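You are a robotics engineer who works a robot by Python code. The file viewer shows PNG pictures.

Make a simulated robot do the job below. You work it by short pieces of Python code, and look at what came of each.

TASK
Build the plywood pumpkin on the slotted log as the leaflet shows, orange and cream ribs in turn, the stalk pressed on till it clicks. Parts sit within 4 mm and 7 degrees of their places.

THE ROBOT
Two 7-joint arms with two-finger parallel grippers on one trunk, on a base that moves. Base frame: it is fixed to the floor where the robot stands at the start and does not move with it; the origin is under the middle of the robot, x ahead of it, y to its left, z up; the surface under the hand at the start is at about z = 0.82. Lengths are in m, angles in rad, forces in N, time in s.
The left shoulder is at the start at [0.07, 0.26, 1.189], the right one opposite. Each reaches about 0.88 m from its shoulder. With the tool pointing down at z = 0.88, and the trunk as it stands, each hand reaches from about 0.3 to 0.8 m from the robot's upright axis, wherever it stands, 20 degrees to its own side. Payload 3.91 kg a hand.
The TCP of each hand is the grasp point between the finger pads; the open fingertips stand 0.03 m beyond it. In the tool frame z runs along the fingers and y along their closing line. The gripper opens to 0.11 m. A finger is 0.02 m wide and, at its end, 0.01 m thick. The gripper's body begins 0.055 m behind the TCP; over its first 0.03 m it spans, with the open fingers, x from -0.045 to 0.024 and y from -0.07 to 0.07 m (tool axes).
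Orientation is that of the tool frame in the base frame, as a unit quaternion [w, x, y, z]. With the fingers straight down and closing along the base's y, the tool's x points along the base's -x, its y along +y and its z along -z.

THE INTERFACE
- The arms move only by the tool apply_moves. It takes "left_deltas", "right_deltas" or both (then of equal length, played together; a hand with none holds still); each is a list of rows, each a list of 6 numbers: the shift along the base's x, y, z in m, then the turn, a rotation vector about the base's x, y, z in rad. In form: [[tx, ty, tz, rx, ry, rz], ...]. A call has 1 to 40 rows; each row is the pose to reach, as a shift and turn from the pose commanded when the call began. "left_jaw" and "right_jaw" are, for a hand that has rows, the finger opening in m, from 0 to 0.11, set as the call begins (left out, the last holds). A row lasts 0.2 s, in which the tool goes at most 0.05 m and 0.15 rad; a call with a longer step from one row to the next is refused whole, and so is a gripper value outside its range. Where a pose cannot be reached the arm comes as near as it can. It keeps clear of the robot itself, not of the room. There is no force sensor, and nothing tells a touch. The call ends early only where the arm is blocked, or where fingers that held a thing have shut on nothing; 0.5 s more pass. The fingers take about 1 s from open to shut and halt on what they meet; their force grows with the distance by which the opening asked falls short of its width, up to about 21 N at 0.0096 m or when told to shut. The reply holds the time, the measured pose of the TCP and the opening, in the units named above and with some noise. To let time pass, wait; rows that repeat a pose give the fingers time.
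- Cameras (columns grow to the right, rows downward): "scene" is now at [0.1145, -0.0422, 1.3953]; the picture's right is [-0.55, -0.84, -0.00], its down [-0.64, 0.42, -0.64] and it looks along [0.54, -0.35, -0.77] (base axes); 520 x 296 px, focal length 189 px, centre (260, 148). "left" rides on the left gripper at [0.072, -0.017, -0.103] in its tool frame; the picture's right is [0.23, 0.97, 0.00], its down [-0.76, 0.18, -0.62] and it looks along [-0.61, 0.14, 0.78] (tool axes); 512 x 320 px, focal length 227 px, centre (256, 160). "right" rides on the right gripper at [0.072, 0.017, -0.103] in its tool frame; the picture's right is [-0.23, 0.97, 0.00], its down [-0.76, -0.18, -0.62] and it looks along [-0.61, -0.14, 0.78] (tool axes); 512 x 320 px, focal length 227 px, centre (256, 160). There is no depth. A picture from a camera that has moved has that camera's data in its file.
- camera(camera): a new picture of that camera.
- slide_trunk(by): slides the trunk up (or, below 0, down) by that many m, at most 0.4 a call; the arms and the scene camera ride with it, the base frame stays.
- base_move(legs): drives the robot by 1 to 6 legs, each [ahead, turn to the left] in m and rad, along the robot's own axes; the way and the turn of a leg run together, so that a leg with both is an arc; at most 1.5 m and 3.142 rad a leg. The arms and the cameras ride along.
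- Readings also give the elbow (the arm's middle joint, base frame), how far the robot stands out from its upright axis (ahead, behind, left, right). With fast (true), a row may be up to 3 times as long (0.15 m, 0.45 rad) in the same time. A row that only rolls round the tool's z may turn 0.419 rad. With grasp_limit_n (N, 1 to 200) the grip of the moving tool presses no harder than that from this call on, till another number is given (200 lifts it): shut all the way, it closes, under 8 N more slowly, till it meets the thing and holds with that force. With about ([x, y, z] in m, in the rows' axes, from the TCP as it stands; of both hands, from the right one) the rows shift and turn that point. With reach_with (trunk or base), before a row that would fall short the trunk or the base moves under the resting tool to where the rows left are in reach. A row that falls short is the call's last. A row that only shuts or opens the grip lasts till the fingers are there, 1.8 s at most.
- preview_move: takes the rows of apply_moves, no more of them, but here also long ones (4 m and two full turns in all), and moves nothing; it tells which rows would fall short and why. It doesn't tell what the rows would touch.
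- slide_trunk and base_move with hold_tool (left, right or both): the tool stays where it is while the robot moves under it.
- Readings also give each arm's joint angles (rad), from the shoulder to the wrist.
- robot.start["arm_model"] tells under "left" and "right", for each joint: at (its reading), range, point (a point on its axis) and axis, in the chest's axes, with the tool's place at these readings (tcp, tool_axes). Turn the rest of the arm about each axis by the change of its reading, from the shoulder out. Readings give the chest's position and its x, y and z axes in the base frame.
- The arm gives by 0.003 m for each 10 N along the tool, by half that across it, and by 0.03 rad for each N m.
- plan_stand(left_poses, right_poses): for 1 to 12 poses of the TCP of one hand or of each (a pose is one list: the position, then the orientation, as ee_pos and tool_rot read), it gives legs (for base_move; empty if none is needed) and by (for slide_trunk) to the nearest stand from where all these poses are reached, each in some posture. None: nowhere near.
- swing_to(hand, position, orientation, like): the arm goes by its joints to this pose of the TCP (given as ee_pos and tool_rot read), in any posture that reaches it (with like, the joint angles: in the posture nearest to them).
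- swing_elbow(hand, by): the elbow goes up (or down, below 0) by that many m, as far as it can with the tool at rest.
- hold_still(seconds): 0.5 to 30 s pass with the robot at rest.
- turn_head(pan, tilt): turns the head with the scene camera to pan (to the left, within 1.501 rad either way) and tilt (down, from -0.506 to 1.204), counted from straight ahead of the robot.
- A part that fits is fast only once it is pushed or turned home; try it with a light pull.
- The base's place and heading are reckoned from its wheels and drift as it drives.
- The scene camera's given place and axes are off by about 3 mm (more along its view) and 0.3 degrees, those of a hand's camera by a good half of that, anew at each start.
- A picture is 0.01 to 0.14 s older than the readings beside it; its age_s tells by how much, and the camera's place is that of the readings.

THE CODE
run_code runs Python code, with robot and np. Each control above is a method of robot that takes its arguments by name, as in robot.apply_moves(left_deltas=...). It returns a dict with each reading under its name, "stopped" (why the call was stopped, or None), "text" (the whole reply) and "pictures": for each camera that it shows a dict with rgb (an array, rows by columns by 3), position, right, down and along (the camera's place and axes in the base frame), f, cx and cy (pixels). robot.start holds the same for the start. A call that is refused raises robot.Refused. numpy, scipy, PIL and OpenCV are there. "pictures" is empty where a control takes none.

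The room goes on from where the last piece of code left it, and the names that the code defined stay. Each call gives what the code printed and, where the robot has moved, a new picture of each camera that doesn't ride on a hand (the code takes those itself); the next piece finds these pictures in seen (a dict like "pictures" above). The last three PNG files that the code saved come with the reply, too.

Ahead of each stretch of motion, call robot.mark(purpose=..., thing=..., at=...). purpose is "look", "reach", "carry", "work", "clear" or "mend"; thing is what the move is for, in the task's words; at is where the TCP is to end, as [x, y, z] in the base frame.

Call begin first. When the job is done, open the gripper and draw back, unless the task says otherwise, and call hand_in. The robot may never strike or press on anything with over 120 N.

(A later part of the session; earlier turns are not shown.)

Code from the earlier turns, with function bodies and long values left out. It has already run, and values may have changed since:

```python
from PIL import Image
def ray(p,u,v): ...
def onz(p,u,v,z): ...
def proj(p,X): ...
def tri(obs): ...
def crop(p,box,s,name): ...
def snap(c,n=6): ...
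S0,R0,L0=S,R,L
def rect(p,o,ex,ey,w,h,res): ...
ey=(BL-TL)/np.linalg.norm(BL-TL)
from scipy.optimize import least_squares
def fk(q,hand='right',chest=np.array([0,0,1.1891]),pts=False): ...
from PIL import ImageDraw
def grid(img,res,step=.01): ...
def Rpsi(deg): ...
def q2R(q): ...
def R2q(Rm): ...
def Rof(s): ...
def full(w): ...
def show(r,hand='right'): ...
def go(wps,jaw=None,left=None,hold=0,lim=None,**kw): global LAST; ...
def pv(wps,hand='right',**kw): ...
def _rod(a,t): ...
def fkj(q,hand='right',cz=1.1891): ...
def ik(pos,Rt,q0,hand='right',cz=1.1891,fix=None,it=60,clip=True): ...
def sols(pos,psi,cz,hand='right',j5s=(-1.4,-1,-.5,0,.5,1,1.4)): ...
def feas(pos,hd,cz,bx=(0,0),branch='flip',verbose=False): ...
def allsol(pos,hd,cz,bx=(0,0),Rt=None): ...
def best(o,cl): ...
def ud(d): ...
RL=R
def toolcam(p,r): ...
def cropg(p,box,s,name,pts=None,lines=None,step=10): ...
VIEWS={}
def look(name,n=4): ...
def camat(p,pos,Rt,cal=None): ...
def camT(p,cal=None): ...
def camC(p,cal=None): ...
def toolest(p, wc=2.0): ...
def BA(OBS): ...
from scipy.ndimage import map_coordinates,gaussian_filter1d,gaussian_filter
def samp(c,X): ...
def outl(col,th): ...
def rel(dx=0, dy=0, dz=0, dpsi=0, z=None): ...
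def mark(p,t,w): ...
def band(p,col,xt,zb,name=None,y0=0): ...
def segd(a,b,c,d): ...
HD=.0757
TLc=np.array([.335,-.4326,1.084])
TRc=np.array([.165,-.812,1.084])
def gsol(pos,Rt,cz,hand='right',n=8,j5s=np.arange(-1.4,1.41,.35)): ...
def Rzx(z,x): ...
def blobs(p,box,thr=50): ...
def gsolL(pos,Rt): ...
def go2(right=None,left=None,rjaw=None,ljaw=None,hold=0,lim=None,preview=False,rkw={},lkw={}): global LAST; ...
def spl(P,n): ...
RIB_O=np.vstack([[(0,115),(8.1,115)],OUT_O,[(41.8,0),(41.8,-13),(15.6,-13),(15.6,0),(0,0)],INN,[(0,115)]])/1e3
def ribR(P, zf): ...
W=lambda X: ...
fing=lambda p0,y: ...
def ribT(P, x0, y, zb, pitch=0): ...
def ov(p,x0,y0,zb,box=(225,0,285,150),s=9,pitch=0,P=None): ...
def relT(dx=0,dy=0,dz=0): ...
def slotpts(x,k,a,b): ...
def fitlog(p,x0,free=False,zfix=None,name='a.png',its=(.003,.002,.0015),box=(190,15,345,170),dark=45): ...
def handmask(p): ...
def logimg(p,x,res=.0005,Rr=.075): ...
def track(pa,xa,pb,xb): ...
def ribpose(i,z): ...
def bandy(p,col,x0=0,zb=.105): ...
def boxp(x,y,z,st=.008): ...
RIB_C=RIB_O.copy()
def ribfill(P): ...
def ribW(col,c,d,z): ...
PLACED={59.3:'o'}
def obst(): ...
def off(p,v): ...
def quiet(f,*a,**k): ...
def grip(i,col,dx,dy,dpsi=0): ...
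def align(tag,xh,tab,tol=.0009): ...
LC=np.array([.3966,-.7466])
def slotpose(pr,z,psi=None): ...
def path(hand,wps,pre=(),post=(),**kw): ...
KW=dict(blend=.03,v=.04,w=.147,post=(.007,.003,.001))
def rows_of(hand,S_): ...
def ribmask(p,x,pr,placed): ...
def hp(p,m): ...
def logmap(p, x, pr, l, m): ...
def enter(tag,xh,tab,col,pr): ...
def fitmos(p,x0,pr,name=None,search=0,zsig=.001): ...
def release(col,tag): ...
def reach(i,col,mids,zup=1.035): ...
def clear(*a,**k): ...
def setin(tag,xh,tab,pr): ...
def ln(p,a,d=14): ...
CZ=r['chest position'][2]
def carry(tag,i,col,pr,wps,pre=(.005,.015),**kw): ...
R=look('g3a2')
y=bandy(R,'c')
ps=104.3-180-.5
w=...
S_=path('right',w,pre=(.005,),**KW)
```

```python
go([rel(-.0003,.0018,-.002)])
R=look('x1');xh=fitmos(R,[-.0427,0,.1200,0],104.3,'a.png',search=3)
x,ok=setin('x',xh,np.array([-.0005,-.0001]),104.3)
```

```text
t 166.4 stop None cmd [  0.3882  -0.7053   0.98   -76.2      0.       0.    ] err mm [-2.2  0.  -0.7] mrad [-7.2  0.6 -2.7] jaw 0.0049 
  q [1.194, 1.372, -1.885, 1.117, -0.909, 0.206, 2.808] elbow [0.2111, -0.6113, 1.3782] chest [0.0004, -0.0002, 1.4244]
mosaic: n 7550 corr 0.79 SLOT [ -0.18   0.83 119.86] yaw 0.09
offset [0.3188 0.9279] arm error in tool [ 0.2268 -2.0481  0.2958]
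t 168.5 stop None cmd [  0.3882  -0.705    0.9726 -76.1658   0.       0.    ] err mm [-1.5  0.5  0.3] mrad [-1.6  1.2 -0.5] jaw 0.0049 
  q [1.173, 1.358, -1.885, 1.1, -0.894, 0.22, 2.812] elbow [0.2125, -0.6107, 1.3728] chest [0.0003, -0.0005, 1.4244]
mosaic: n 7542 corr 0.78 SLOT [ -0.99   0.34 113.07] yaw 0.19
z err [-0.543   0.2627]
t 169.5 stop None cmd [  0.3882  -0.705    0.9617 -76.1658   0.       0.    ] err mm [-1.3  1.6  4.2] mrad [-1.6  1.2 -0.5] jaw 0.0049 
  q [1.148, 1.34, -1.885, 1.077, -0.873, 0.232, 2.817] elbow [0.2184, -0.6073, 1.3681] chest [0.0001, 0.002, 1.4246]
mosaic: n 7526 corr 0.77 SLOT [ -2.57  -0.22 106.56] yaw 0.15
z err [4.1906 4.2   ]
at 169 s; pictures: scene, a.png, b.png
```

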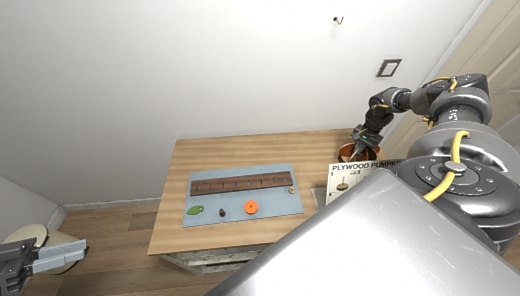

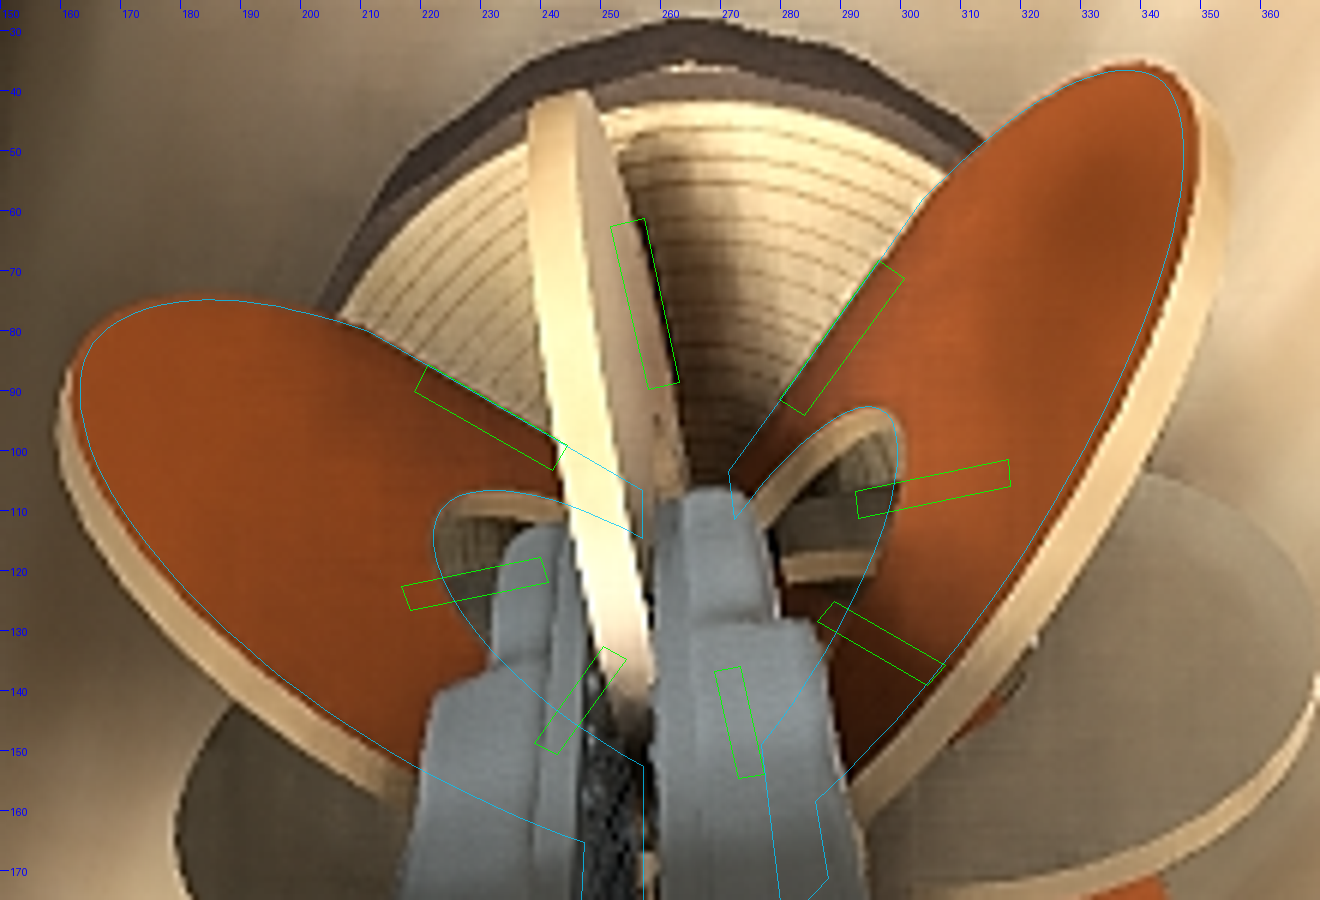

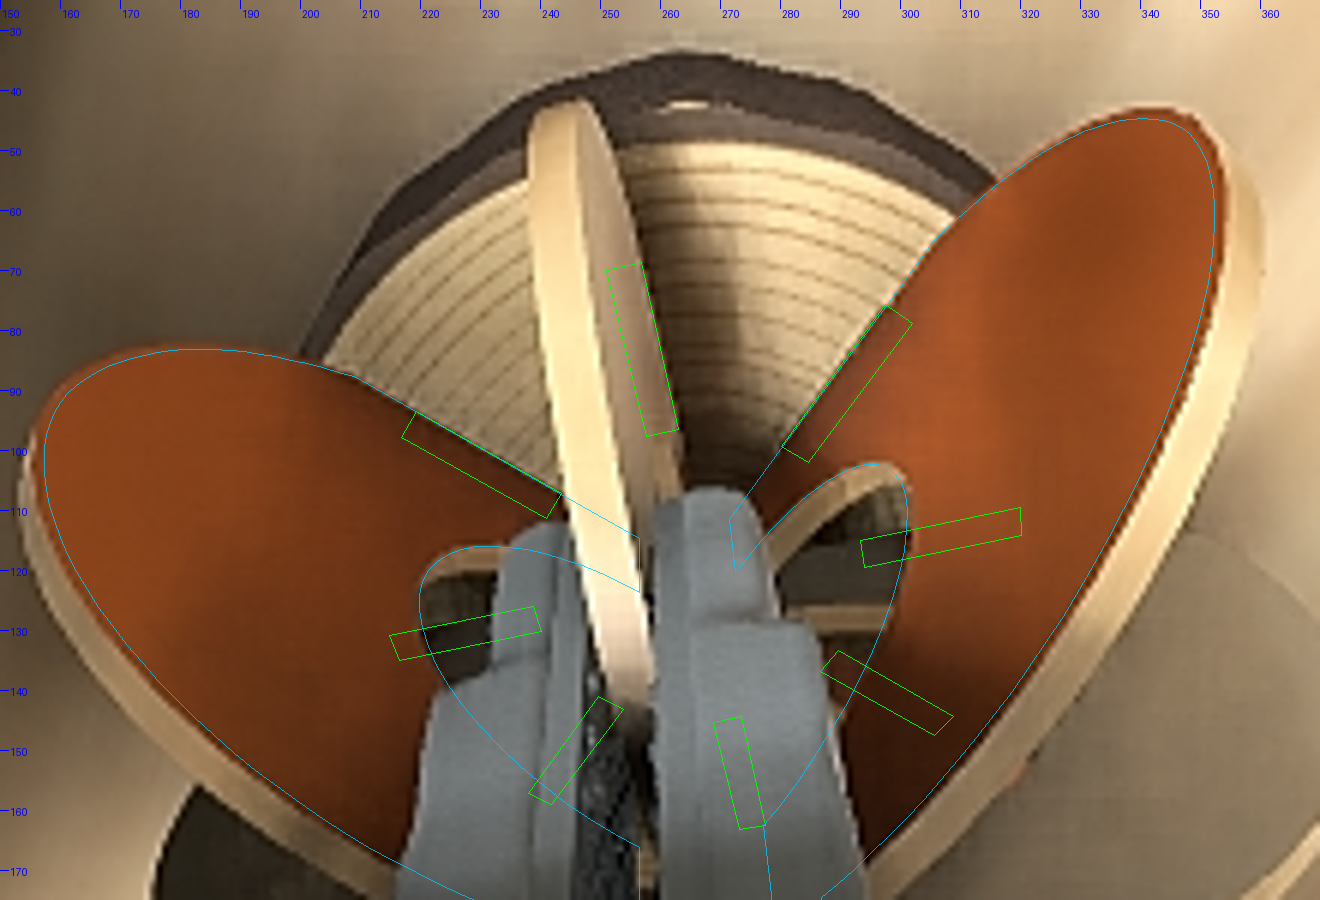

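```python
R=release('c','x');PLACED[104.3]='c'
w=[rel(z=1.02),off(rel(z=1.055),.035*ud(70))]
clear(w,None,.018,blend=.02)
mark('clear','cream rib',w[-1]);go(w,blend=.02)
R=look('top1');Image.fromarray(R['rgb']).resize((1280,800),Image.BICUBIC).save('a.png')
```

```text
t 170.8 stop None cmd [  0.3882  -0.705    0.9641 -76.1658   0.       0.    ] err mm [-1.1  1.9  0.2] mrad [-0.3  2.8 -0.5] jaw 0.0177 
  q [1.147, 1.342, -1.883, 1.084, -0.871, 0.227, 2.82] elbow [0.2164, -0.6058, 1.3691] chest [-0.0, -0.0003, 1.4251]
   ('fing', 'p59.3') 0.0038 [  0.388  -0.705   0.968 -76.166]
   ('fing', 'p104.3') 0.0068 [  0.388  -0.705   0.968 -76.166]
   ('fing', 'p149.3') 0.0069 [  0.388  -0.705   0.968 -76.166]
   ('hand', 'rod') 0.0112 [  0.388  -0.705   0.968 -76.166]
   ('fing', 'p14.3') 0.0322 [  0.388  -0.705   0.968 -76.166]
t 172.3 stop None cmd [  0.4001  -0.6721   1.055  -76.1658   0.       0.    ] err mm [-1.8  0.9 -1.3] mrad [-1.6  1.2 -0.5] jaw 0.0177 
  q [1.36, 1.466, -1.744, 1.333, -1.194, 0.065, 2.862] elbow [0.1841, -0.6228, 1.4035] chest [0.0001, -0.0004, 1.4251]
at 172 s; pictures: scene, b.png, a.png
```

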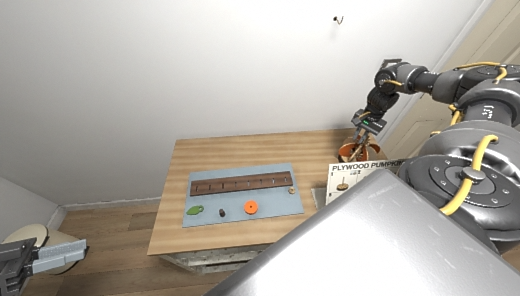

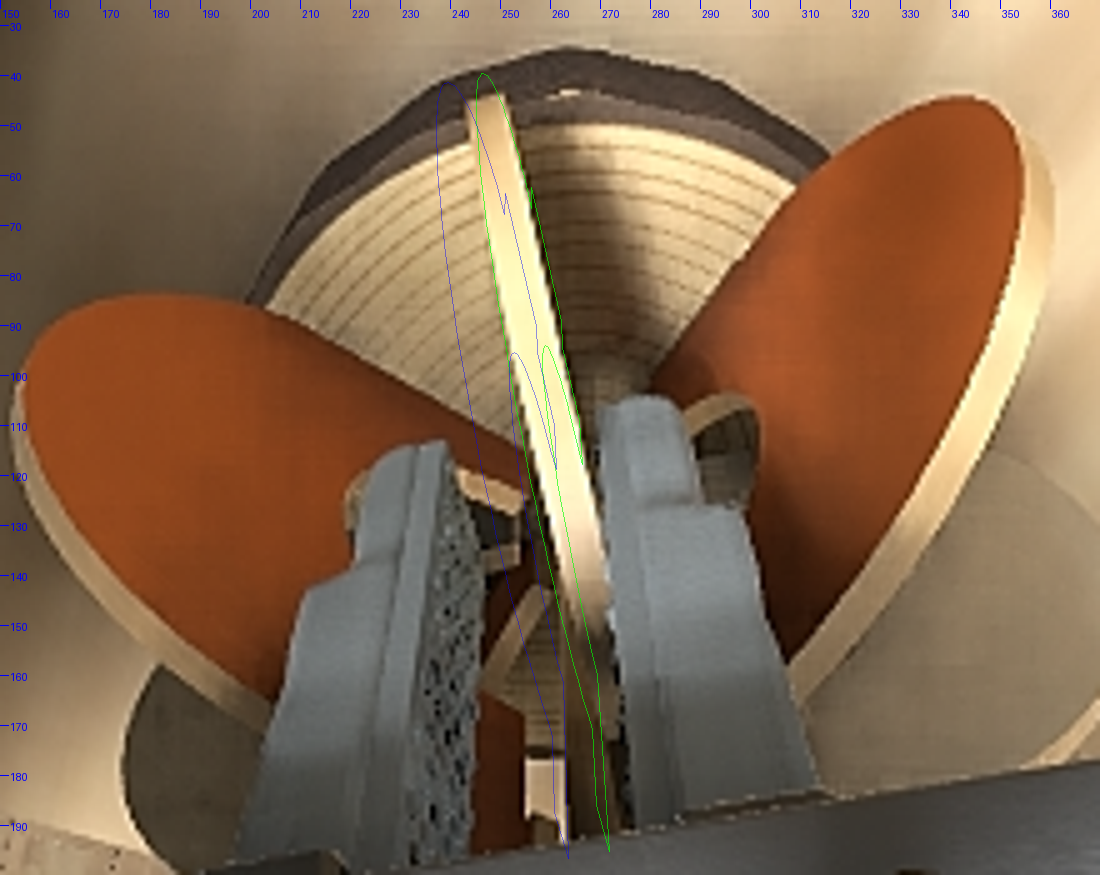

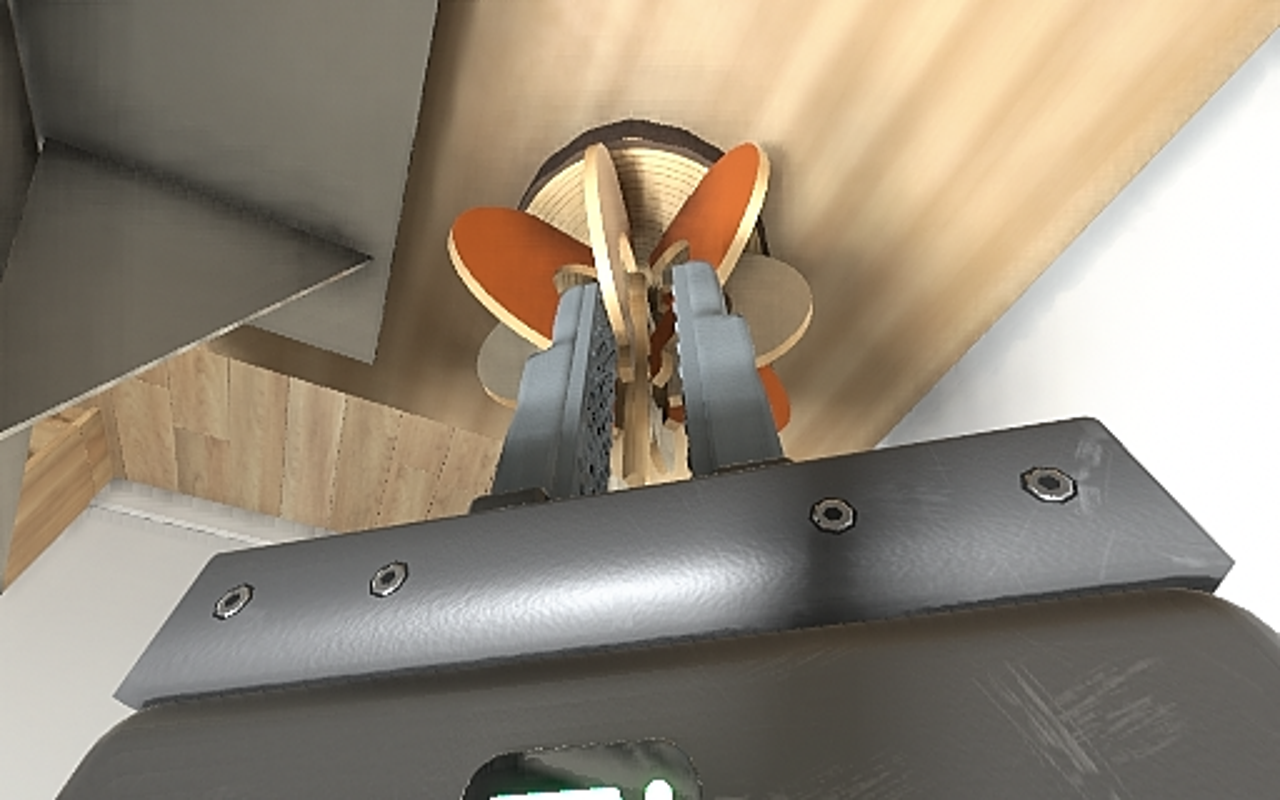

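```python
PARTS=dict(cap=[.4209,-.1558,.84],leaf=[.5236,.06,.8355],collar=[.4028,-.3597,.836],stalk=[.4546,-.0405,.85])
def gallery(X,rad,name,views=None,n=12,sz=320):
    ims=[]
    for k in (views or VIEWS):
        p=VIEWS[k]
        if 'cmd' not in p:continue
        try:c=camat(p,*toolest(p)[:2])
        except Exception: continue
        d=(np.array(X)-c['position'])@c['along']
        if d<.03:continue
        u,v=proj(c,X)
        if not(5<u<507 and 5<v<230-.125*u):continue
        r=rad/d*227;box=(u-r,v-r,u+r,v+r)
        im=Image.fromarray(p['rgb']).transform((sz,sz),Image.EXTENT,box,Image.BICUBIC);ImageDraw.Draw(im).text((3,3),f'{k} {d:.3f} ({u:.0f},{v:.0f})',fill=(0,0,255));ims.append((d,im))
    ims=[i for d,i in sorted(ims,key=lambda x:x[0])][:n];print(len(ims))
    G=Image.new('RGB',(sz*5,sz*((len(ims)+4)//5)))
    for i,im in enumerate(ims):G.paste(im,(sz*(i%5),sz*(i//5)))
    G.save(name)
gallery(PARTS['cap'],.05,'a.png',n=20,sz=300)
gallery(PARTS['leaf'],.06,'b.png',n=15,sz=300)
gallery(PARTS['stalk'],.04,'c.png',n=15,sz=300)
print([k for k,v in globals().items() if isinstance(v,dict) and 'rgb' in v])
```

```text
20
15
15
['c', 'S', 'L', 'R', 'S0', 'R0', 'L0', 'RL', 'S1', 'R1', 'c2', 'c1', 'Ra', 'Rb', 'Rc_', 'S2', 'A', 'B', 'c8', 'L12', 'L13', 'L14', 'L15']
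at 172 s; pictures: a.png, b.png, c.png
```

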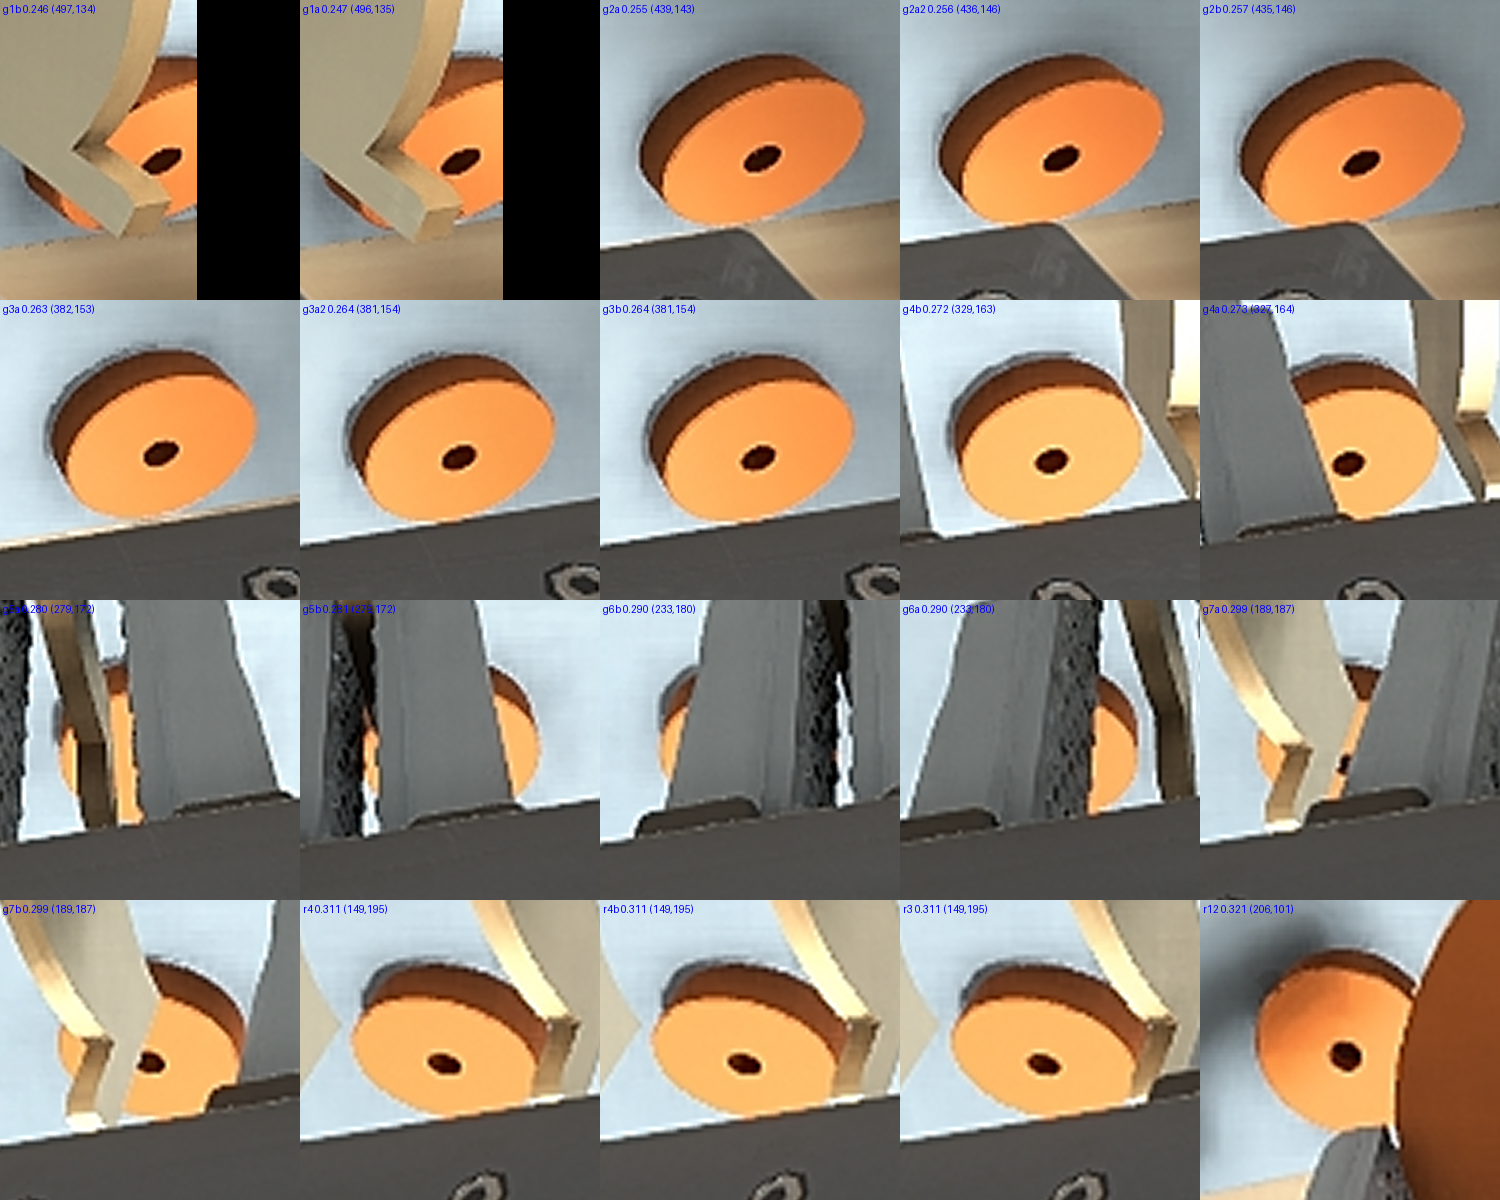

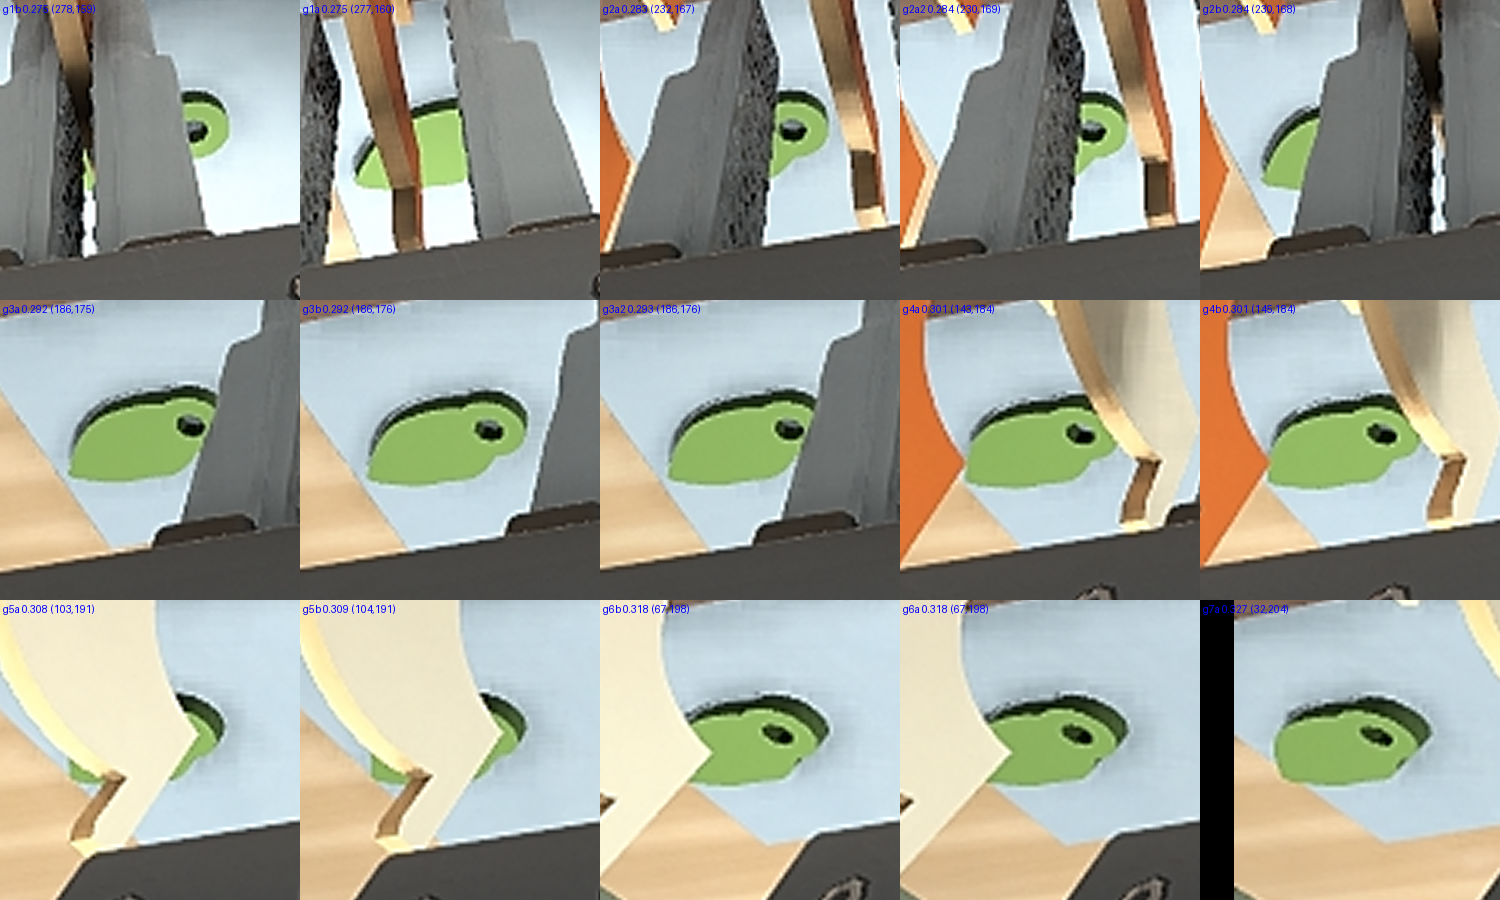

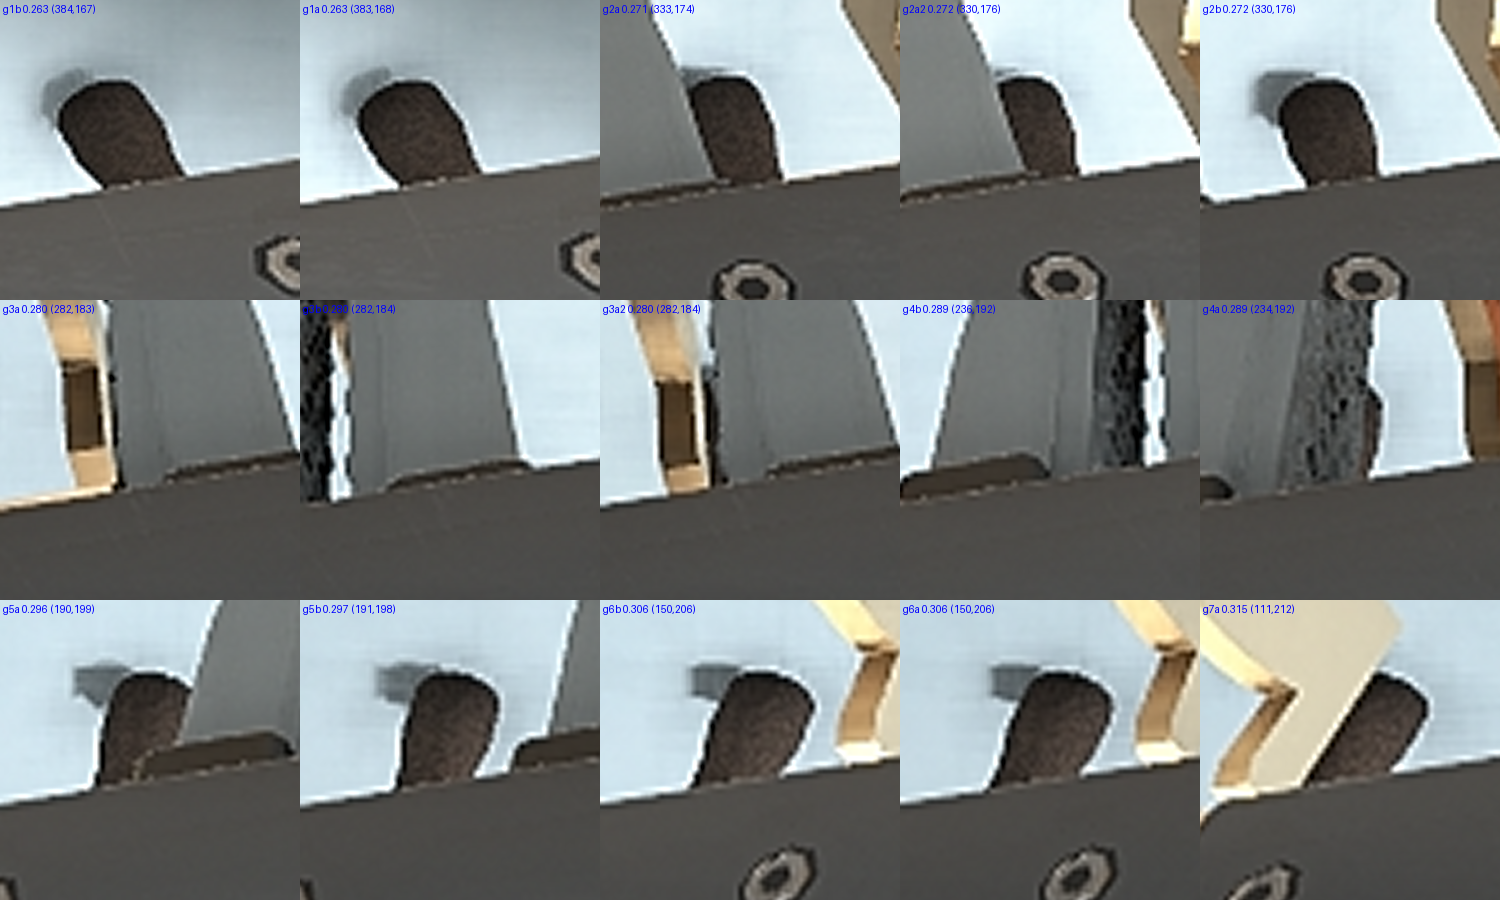

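```python
print(TLc,TRc,ey)
for k in ['S','L','S0','R0','L0','RL','S1','R1','S2']:
    p=globals()[k];print(k,np.round(p['position'],3),np.round(proj(p,[TLc,TRc,TLc+.29*ey]),0).tolist())
Wd=np.linalg.norm(TRc-TLc);exl=(TRc-TLc)/Wd
Image.fromarray(rect(S0,TLc,exl,ey,Wd,.30,.0003)).save('a.png')
try: Image.fromarray(rect(RL,TLc,exl,ey,Wd,.30,.0003)).save('b.png')
except Exception as e: print(e)
gallery(PARTS['collar'],.04,'c.png',n=15,sz=300)
```

```text
[ 0.335  -0.4326  1.084 ] [ 0.165 -0.812  1.084] [-0.4428  0.1945 -0.8753]
S [ 0.114 -0.042  1.395] [[339.0, 107.0], [478.0, 93.0], [332.0, 199.0]]
L [ 0.392 -0.127  0.939] [[202.0, 97.0], [170.0, 25.0], [-49.0, -408.0]]
S0 [ 0.114 -0.042  1.395] [[339.0, 107.0], [478.0, 93.0], [332.0, 199.0]]
R0 [ 0.309 -0.425  1.263] [[253.0, 29.0], [-613.0, -162.0], [275.0, -139.0]]
L0 [ 0.476 -0.054  1.236] [[4035.0, 3189.0], [1107.0, 756.0], [-271.0, -917.0]]
RL [ 0.075 -0.529  1.283] [[459.0, 159.0], [121.0, 206.0], [379.0, -5.0]]
S1 [ 0.114 -0.042  1.396] [[339.0, 107.0], [477.0, 93.0], [332.0, 199.0]]
R1 [ 0.524 -0.408  1.292] [[372.0, 141.0], [861.0, 64.0], [322.0, 129.0]]
S2 [ 0.117 -0.033  1.585] [[334.0, 156.0], [451.0, 148.0], [326.0, 224.0]]
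15
at 172 s; pictures: a.png, b.png, c.png
```

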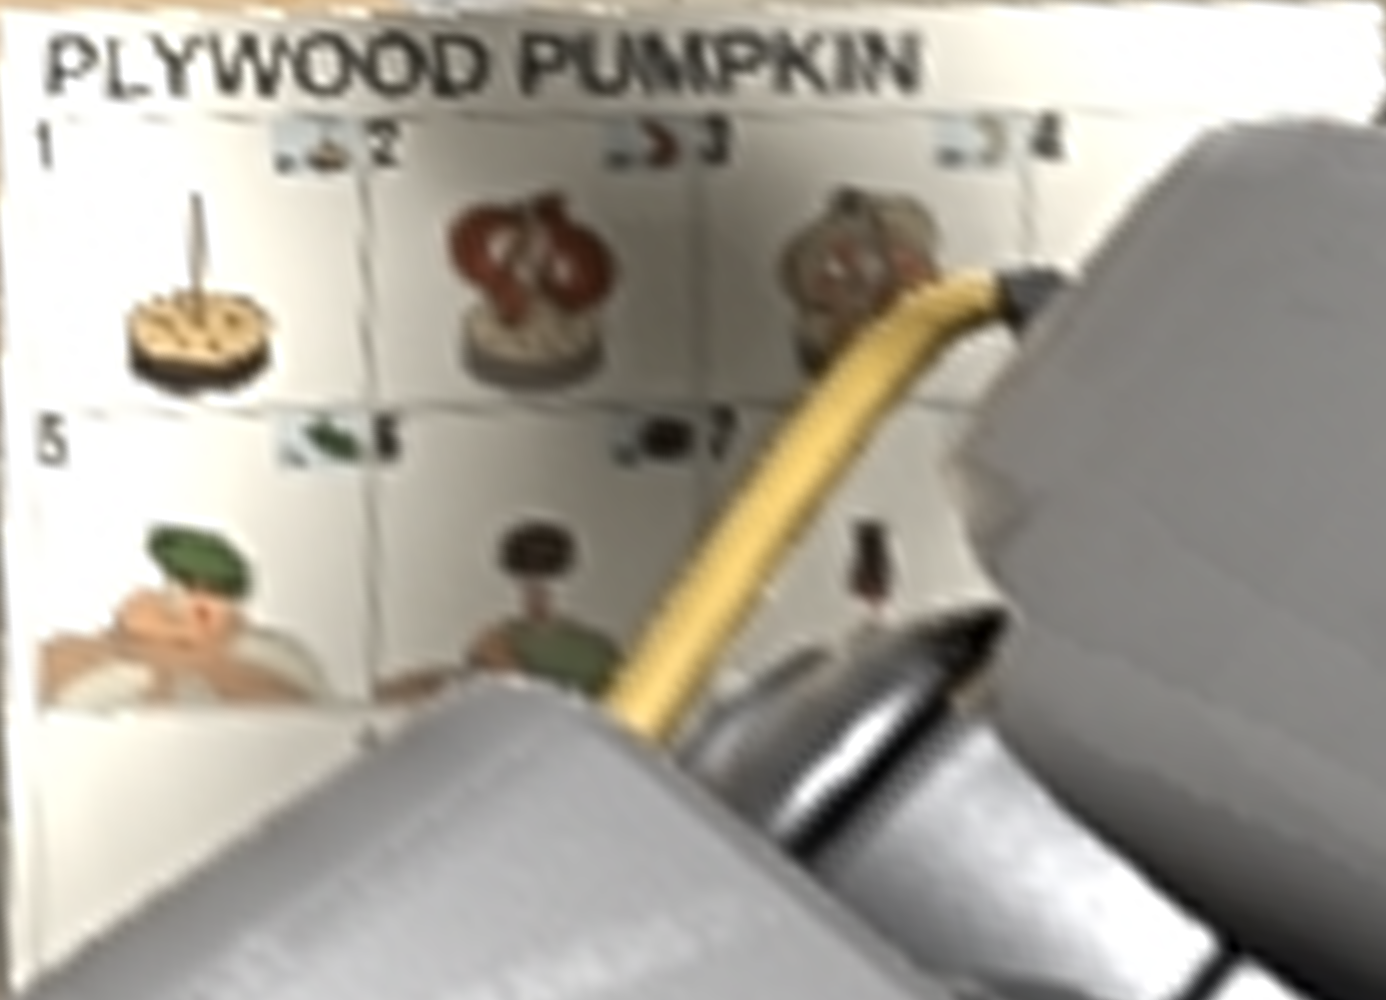

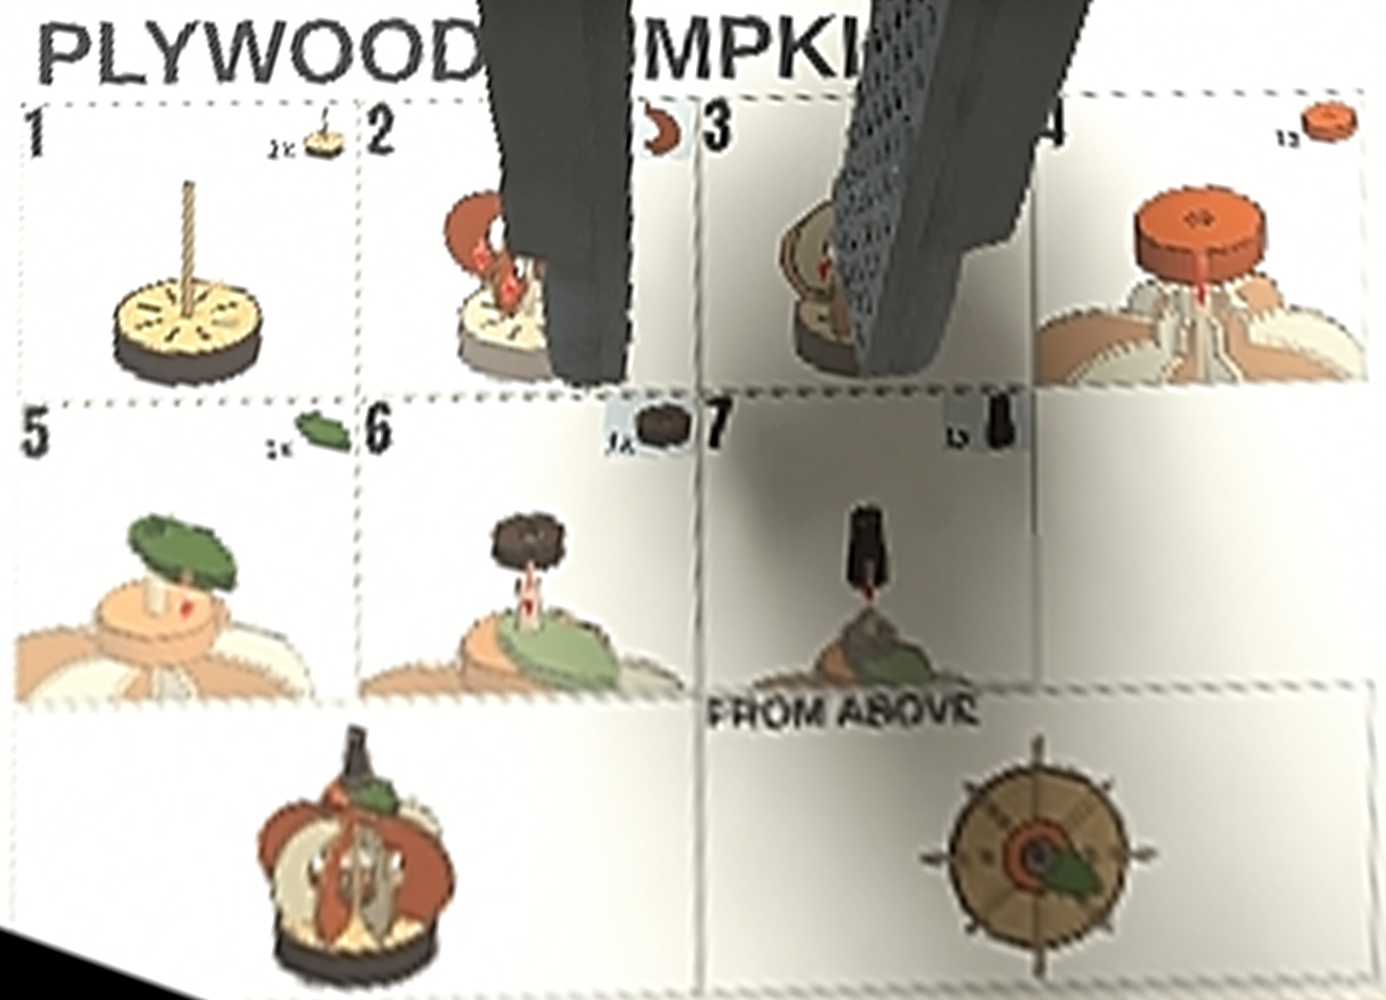

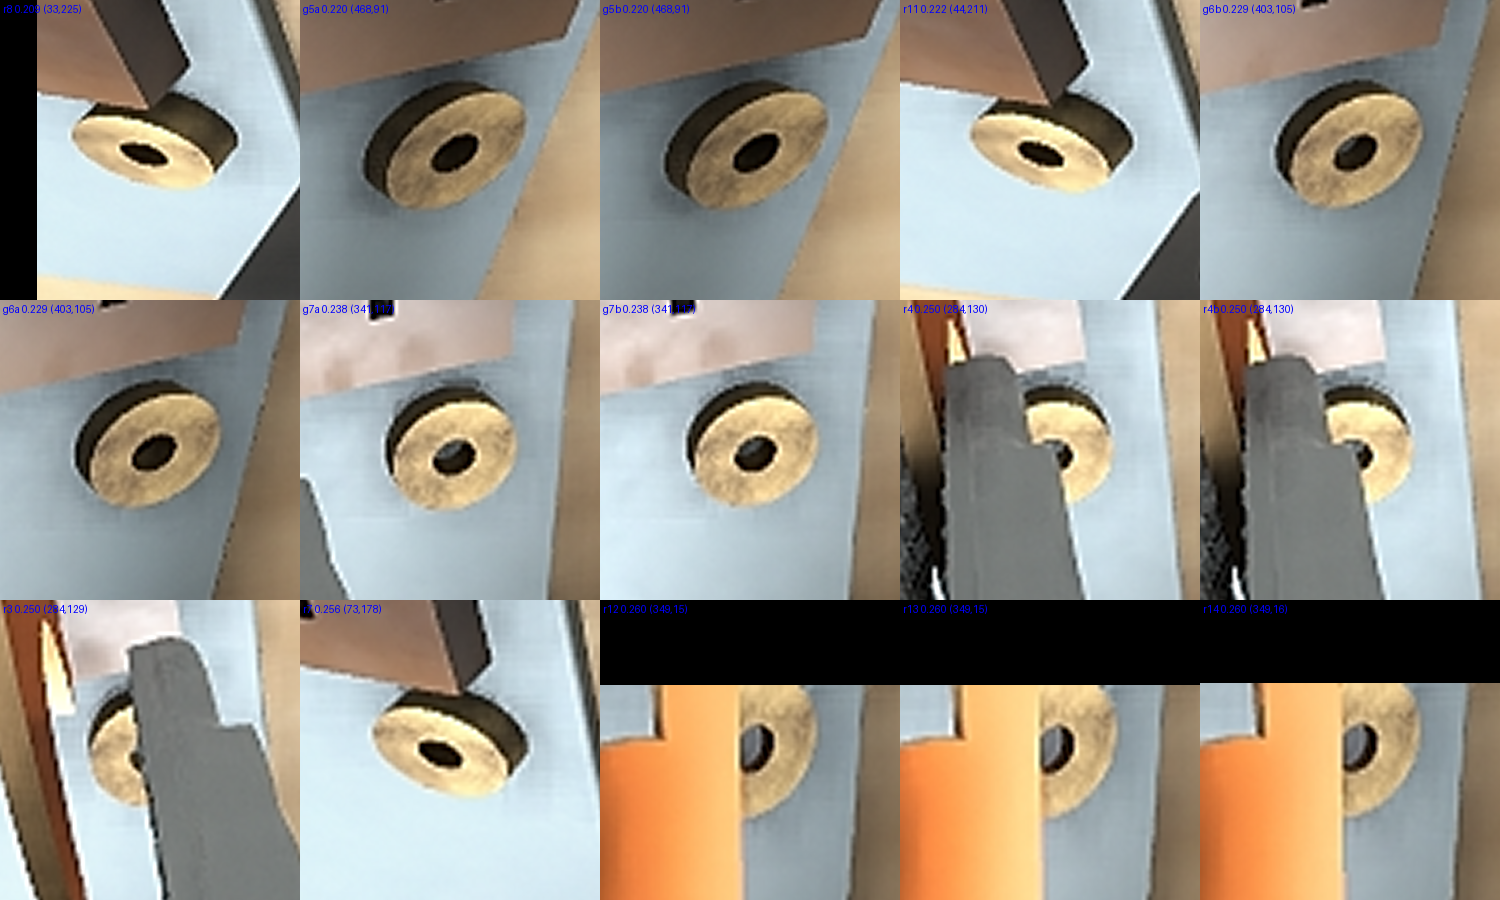

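```python
def camE(k):
    p=VIEWS[k];return camat(p,*toolest(p)[:2])
def circ(C,r,n=72,a0=0,a1=360):
    a=np.radians(np.linspace(a0,a1,n+1));return np.asarray(C)+r*np.stack([np.cos(a),np.sin(a),0*a],1)
def sampuv(c,uv):
    uv=uv-.5;return np.stack([map_coordinates(c['avg'][...,k],[uv[...,1],uv[...,0]],order=3,mode='nearest') for k in range(3)],-1)
def edges(c,P,fn,sign=1,rng_=3.,thr=8):
    # P: polyline (3D); search along the image normal, returns uv, normal, strength
    uv=proj(c,P);t=np.gradient(uv,axis=0);t/=np.linalg.norm(t,axis=1)[:,None];n=np.stack([t[:,1],-t[:,0]],1)
    n*=np.sign(((uv-uv.mean(0))*n).sum())
    s=np.arange(-rng_-1,rng_+1.01,.1);v=fn(sampuv(c,uv[:,None]+s[None,:,None]*n[:,None]))
    g=(v[:,10:]-v[:,:-10]);g=np.abs(g) if sign==0 else g*sign;sm=s[5:-5];i=g.argmax(1);ok=(g.max(1)>thr)&(i>0)&(i<len(sm)-1)
    return uv+sm[i][:,None]*n,n,ok
def backz(c,uv,z):
    d=c['along']+((uv[:,:1]-c['cx'])*c['right']+(uv[:,1:]-c['cy'])*c['down'])/c['f'];return c['position']+d*((z-c['position'][2])/d[:,2:])
red=lambda v:v[...,0];lum=lambda v:v.mean(-1);orng=lambda v:v[...,0]-v[...,2]
def fitc(cams,C,r,fn,sign,rng_=3,zfix=False,rfix=False,arc=None,thr=8):
    x=np.r_[C,r]
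    for it in range(3):
        E=[]
        for c in cams:
            a=(0,360)
            if arc is not None:
                d=c['position']-x[:3];b=np.degrees(np.arctan2(d[1],d[0]));a=(b+arc[0],b+arc[1])
            e=edges(c,circ(x[:3],x[3],72,*a),fn,sign,rng_ if it==0 else 2,thr);E.append(e[0][e[2]])
        f=lambda x:np.r_[np.concatenate([np.linalg.norm((backz(c,e,x[2])-x[:3]),axis=1)-x[3] for c,e in zip(cams,E)])*1e3,np.full(50,(x[2]-C[2])*1e5*zfix),np.full(50,(x[3]-r)*1e5*rfix)]
        s=least_squares(f,x,loss='cauchy',f_scale=.4,x_scale=.001);x=s.x
    return x,np.median(np.abs(s.fun[:-100])),len(s.fun)-100
vs=['g2a','g2b','g3a','g3b','g4b','r4','r12','g1a']
x,e,n=fitc([camE(k) for k in vs],[.4209,-.1558,.846],.029,orng,-1,4);print('cap top',x,e,n);CAP=x
for k in vs:print(k,*fitc([camE(k)],x[:3],x[3],orng,-1,3,zfix=True),'hole',*fitc([camE(k)],x[:3],.005,red,1,3,zfix=True))
for k in vs[:5]:print(k,'bottom',*fitc([camE(k)],np.r_[x[:2],.829],x[3],lum,1,3,zfix=True,rfix=True,arc=(-70,70)))
vs=['r8','g5a','g6a','g7a','g7b','r11','r7']
x,e,n=fitc([camE(k) for k in vs],[.4028,-.3597,.839],.016,orng,-1,4);print('collar top',x,e,n);COL=x
for k in vs:print(k,*fitc([camE(k)],x[:3],x[3],orng,-1,3,zfix=True),'hole',*fitc([camE(k)],x[:3],.005,red,1,3,zfix=True))
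```

```text
cap top [ 0.4215 -0.156   0.845   0.0293] 0.6113792113443851 525
g2a [ 0.4213 -0.1561  0.845   0.0293] 0.1384745443547726 73 hole [ 0.4201 -0.1565  0.845   0.0053] 0.09512013210127498 73
g2b [ 0.4196 -0.1557  0.845   0.0295] 0.15235067445268022 73 hole [ 0.4184 -0.1561  0.845   0.0053] 0.10764846052287949 73
g3a [ 0.4236 -0.1574  0.845   0.0291] 0.11407102225618679 73 hole [ 0.4223 -0.1575  0.845   0.0052] 0.1431869298007364 73
g3b [ 0.422  -0.1563  0.845   0.0293] 0.13601982852025005 73 hole [ 0.4208 -0.1564  0.845   0.0051] 0.11309014692373245 73
g4b [ 0.4218 -0.1551  0.845   0.0294] 0.16256052576617622 72 hole [ 0.4205 -0.1549  0.845   0.0052] 0.12045196729698354 73
r4 [ 0.4203 -0.1564  0.845   0.0297] 0.26531038952222824 72 hole [ 0.4199 -0.1546  0.845   0.0052] 0.0996902860597006 73
r12 [ 0.4216 -0.1558  0.845   0.0292] 0.25338427823328596 56 hole [ 0.4211 -0.1554  0.845   0.0051] 0.13387471853443766 73
g1a [ 0.4203 -0.155   0.845   0.0295] 0.3504838933956096 35 hole [ 0.4194 -0.1553  0.845   0.0053] 0.11489178259563478 73
g2a bottom [ 0.4212 -0.1562  0.829   0.0293] 0.12229826359158244 73
g2b bottom [ 0.4196 -0.1558  0.829   0.0293] 0.13008508227383558 73
g3a bottom [ 0.423  -0.1573  0.829   0.0293] 0.14742500570924175 59
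g3b bottom [ 0.4216 -0.1562  0.829   0.0293] 0.13927791467943823 62
g4b bottom [ 0.4252 -0.1541  0.829   0.0293] 0.2980356173995363 71
collar top [ 0.4029 -0.3596  0.8382  0.0159] 0.46890561836184214 508
r8 [ 0.4033 -0.3603  0.8382  0.0154] 0.30964459104354697 73 hole [ 0.4038 -0.3607  0.8382  0.0052] 0.15275819831316212 73
g5a [ 0.4029 -0.3594  0.8382  0.016 ] 0.09661684500627404 73 hole [ 0.4028 -0.3594  0.8382  0.0053] 0.10404161840653 73
g6a [ 0.4031 -0.3597  0.8382  0.0161] 0.10589122173930779 73 hole [ 0.4029 -0.3597  0.8382  0.0053] 0.10933678623062555 73
g7a [ 0.4015 -0.3596  0.8382  0.0161] 0.1296856797879664 73 hole [ 0.4014 -0.3597  0.8382  0.0054] 0.11306258210246142 73
g7b [ 0.4025 -0.3604  0.8382  0.0161] 0.18707353741341526 73 hole [ 0.4022 -0.3604  0.8382  0.0053] 0.10452104323779768 73
r11 [ 0.403  -0.3591  0.8382  0.0152] 0.34624749237758057 73 hole [ 0.4037 -0.3596  0.8382  0.0052] 0.14531987805006547 73
r7 [ 0.4034 -0.3592  0.8382  0.016 ] 0.18295618328576999 73 hole [ 0.4033 -0.3589  0.8382  0.0051] 0.10235885683692031 73
at 172 s; pictures: none, as the robot has not moved
```

```python
for P in (RIB_O,RIB_C):
    Q=P[P[:,1]>.088];print(np.round((Q+[.0135,.86])[::max(1,len(Q)//14)],4).tolist())
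PSI=81.8
w=[[.47,-.57,1.055,-45],[.49,-.42,1.04,15],[.4212,-.156,.93,PSI],[.4212,-.156,.895,PSI]]
kw=dict(blend=.04,v=.04,w=.147)
r=pv(w+[[.4212,-.156,.861,PSI]],**kw);clear(w,None,.076,blend=.04)
S_=path('right',w+[[.4212,-.156,.861,PSI]],**kw);print([float(round(best(allsol(s[:3],HD,CZ,Rt=Rof(s)),'n-'),2)) for s in S_])
for k,p in dict(leaf=[.525,.06,.86],stalk=[.455,-.04,.865],collar=[.403,-.36,.86],top=[.3966,-.7466,1.06],top2=[.40,-.70,1.06]).items():print(k,[round(float(best(allsol(p,HD,cz),'n-')),2) for cz in (1.38,1.40,1.425)])
gallery(np.r_[LC,1.008],.02,'a.png',n=10,sz=300)
```

```text
[[0.0135, 0.975], [0.0216, 0.975], [0.0216, 0.9618], [0.0243, 0.9622], [0.0271, 0.9625], [0.0298, 0.9628], [0.0326, 0.9629], [0.0354, 0.9629], [0.0382, 0.9628], [0.041, 0.9627], [0.0438, 0.9624], [0.0465, 0.962], [0.0492, 0.9615], [0.052, 0.9608], [0.0546, 0.9601], [0.0573, 0.9592], [0.0599, 0.9582], [0.0624, 0.9571], [0.0649, 0.9558], [0.0673, 0.9545], [0.0697, 0.9531], [0.0721, 0.9515], [0.0743, 0.9499], [0.0765, 0.9481], [0.0135, 0.975]]
[[0.0135, 0.975], [0.0216, 0.975], [0.0216, 0.9618], [0.0243, 0.9622], [0.0271, 0.9625], [0.0298, 0.9628], [0.0326, 0.9629], [0.0351, 0.9629], [0.0374, 0.9628], [0.0397, 0.9627], [0.042, 0.9624], [0.0443, 0.962], [0.0465, 0.9615], [0.0488, 0.9608], [0.051, 0.9601], [0.0531, 0.9592], [0.0553, 0.9582], [0.0574, 0.9571], [0.0595, 0.9558], [0.0615, 0.9545], [0.0635, 0.9531], [0.0654, 0.9515], [0.0672, 0.9499], [0.069, 0.9481], [0.0135, 0.975]]
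22 every row is in reach
   ('hand', 'leaflet') 0.051 [ 0.477 -0.371  1.02  27.364]
[0.27, 0.31, 0.35, 0.37, 0.37, 0.37, 0.37, 0.37, 0.37, 0.37, 0.37, 0.37, 0.38, 0.41, 0.44, 0.45, 0.46, 0.46, 0.46, 0.47, 0.47, 0.47]
leaf [0.19, 0.13, 0.05]
stalk [0.47, 0.47, 0.47]
collar [0.57, 0.57, 0.65]
top [0.17, 0.27, 0.37]
top2 [0.17, 0.25, 0.27]
2
at 172 s; pictures: scene, a.png
```

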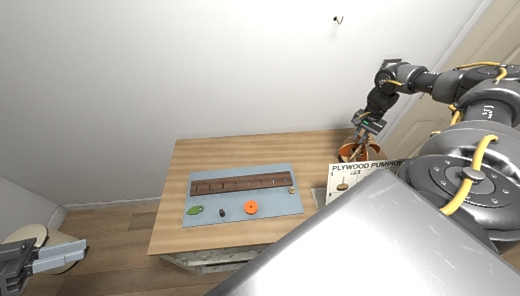

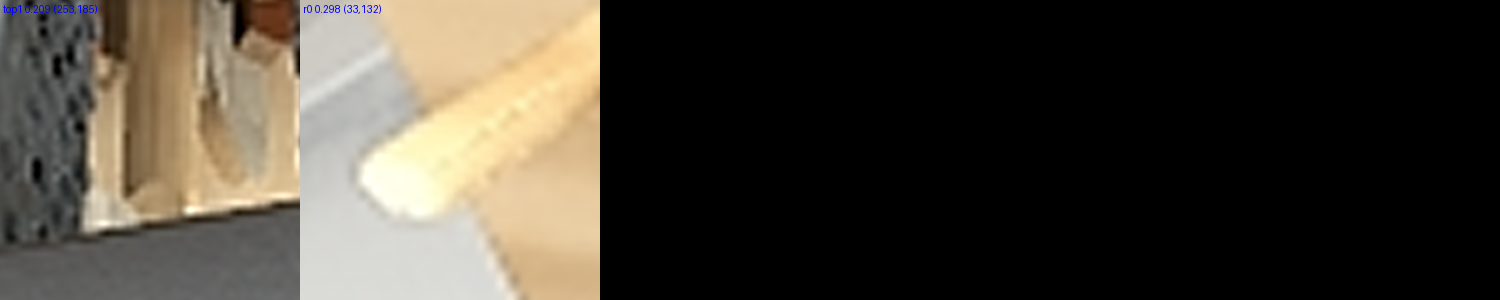

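```python
mark('reach','orange cap',[.4212,-.156,.861])
go(w,jaw=.076,**kw)
R=look('c1');c=camE('c1')
print(*fitc([c],CAP[:3],CAP[3],orng,-1,5,zfix=True),'hole',*fitc([c],CAP[:3],.0052,red,1,5,zfix=True))
cropg(c,(130,0,400,200),5,'a.png',lines=[circ(CAP[:3],CAP[3]),circ(CAP[:3],.0052),circ(np.r_[CAP[:2],.829],CAP[3])]);print(toolest(R)[2]*1e3)
```

```text
t 177.3 stop None cmd [ 0.4212 -0.156   0.895  81.8     0.      0.    ] err mm [ 0.6 -0.9  0.4] mrad [-1.3  1.5  0.2] jaw 0.0763 
  q [1.182, 0.433, -1.99, 1.714, -1.033, -0.428, 1.459] elbow [0.4239, -0.36, 1.2772] chest [0.0009, 0.0005, 1.4237]
[ 0.4208 -0.1556  0.845   0.0292] 0.11589533182880876 72 hole [ 0.4209 -0.1548  0.845   0.0055] 0.07079257225729457 73
[[ 0.1312 -1.4846  0.4211 -3.2659  1.9904  0.0462]
 [ 0.6    -0.9     0.4    -1.3091  1.5113  0.1999]]
at 177 s; pictures: scene, a.png
```

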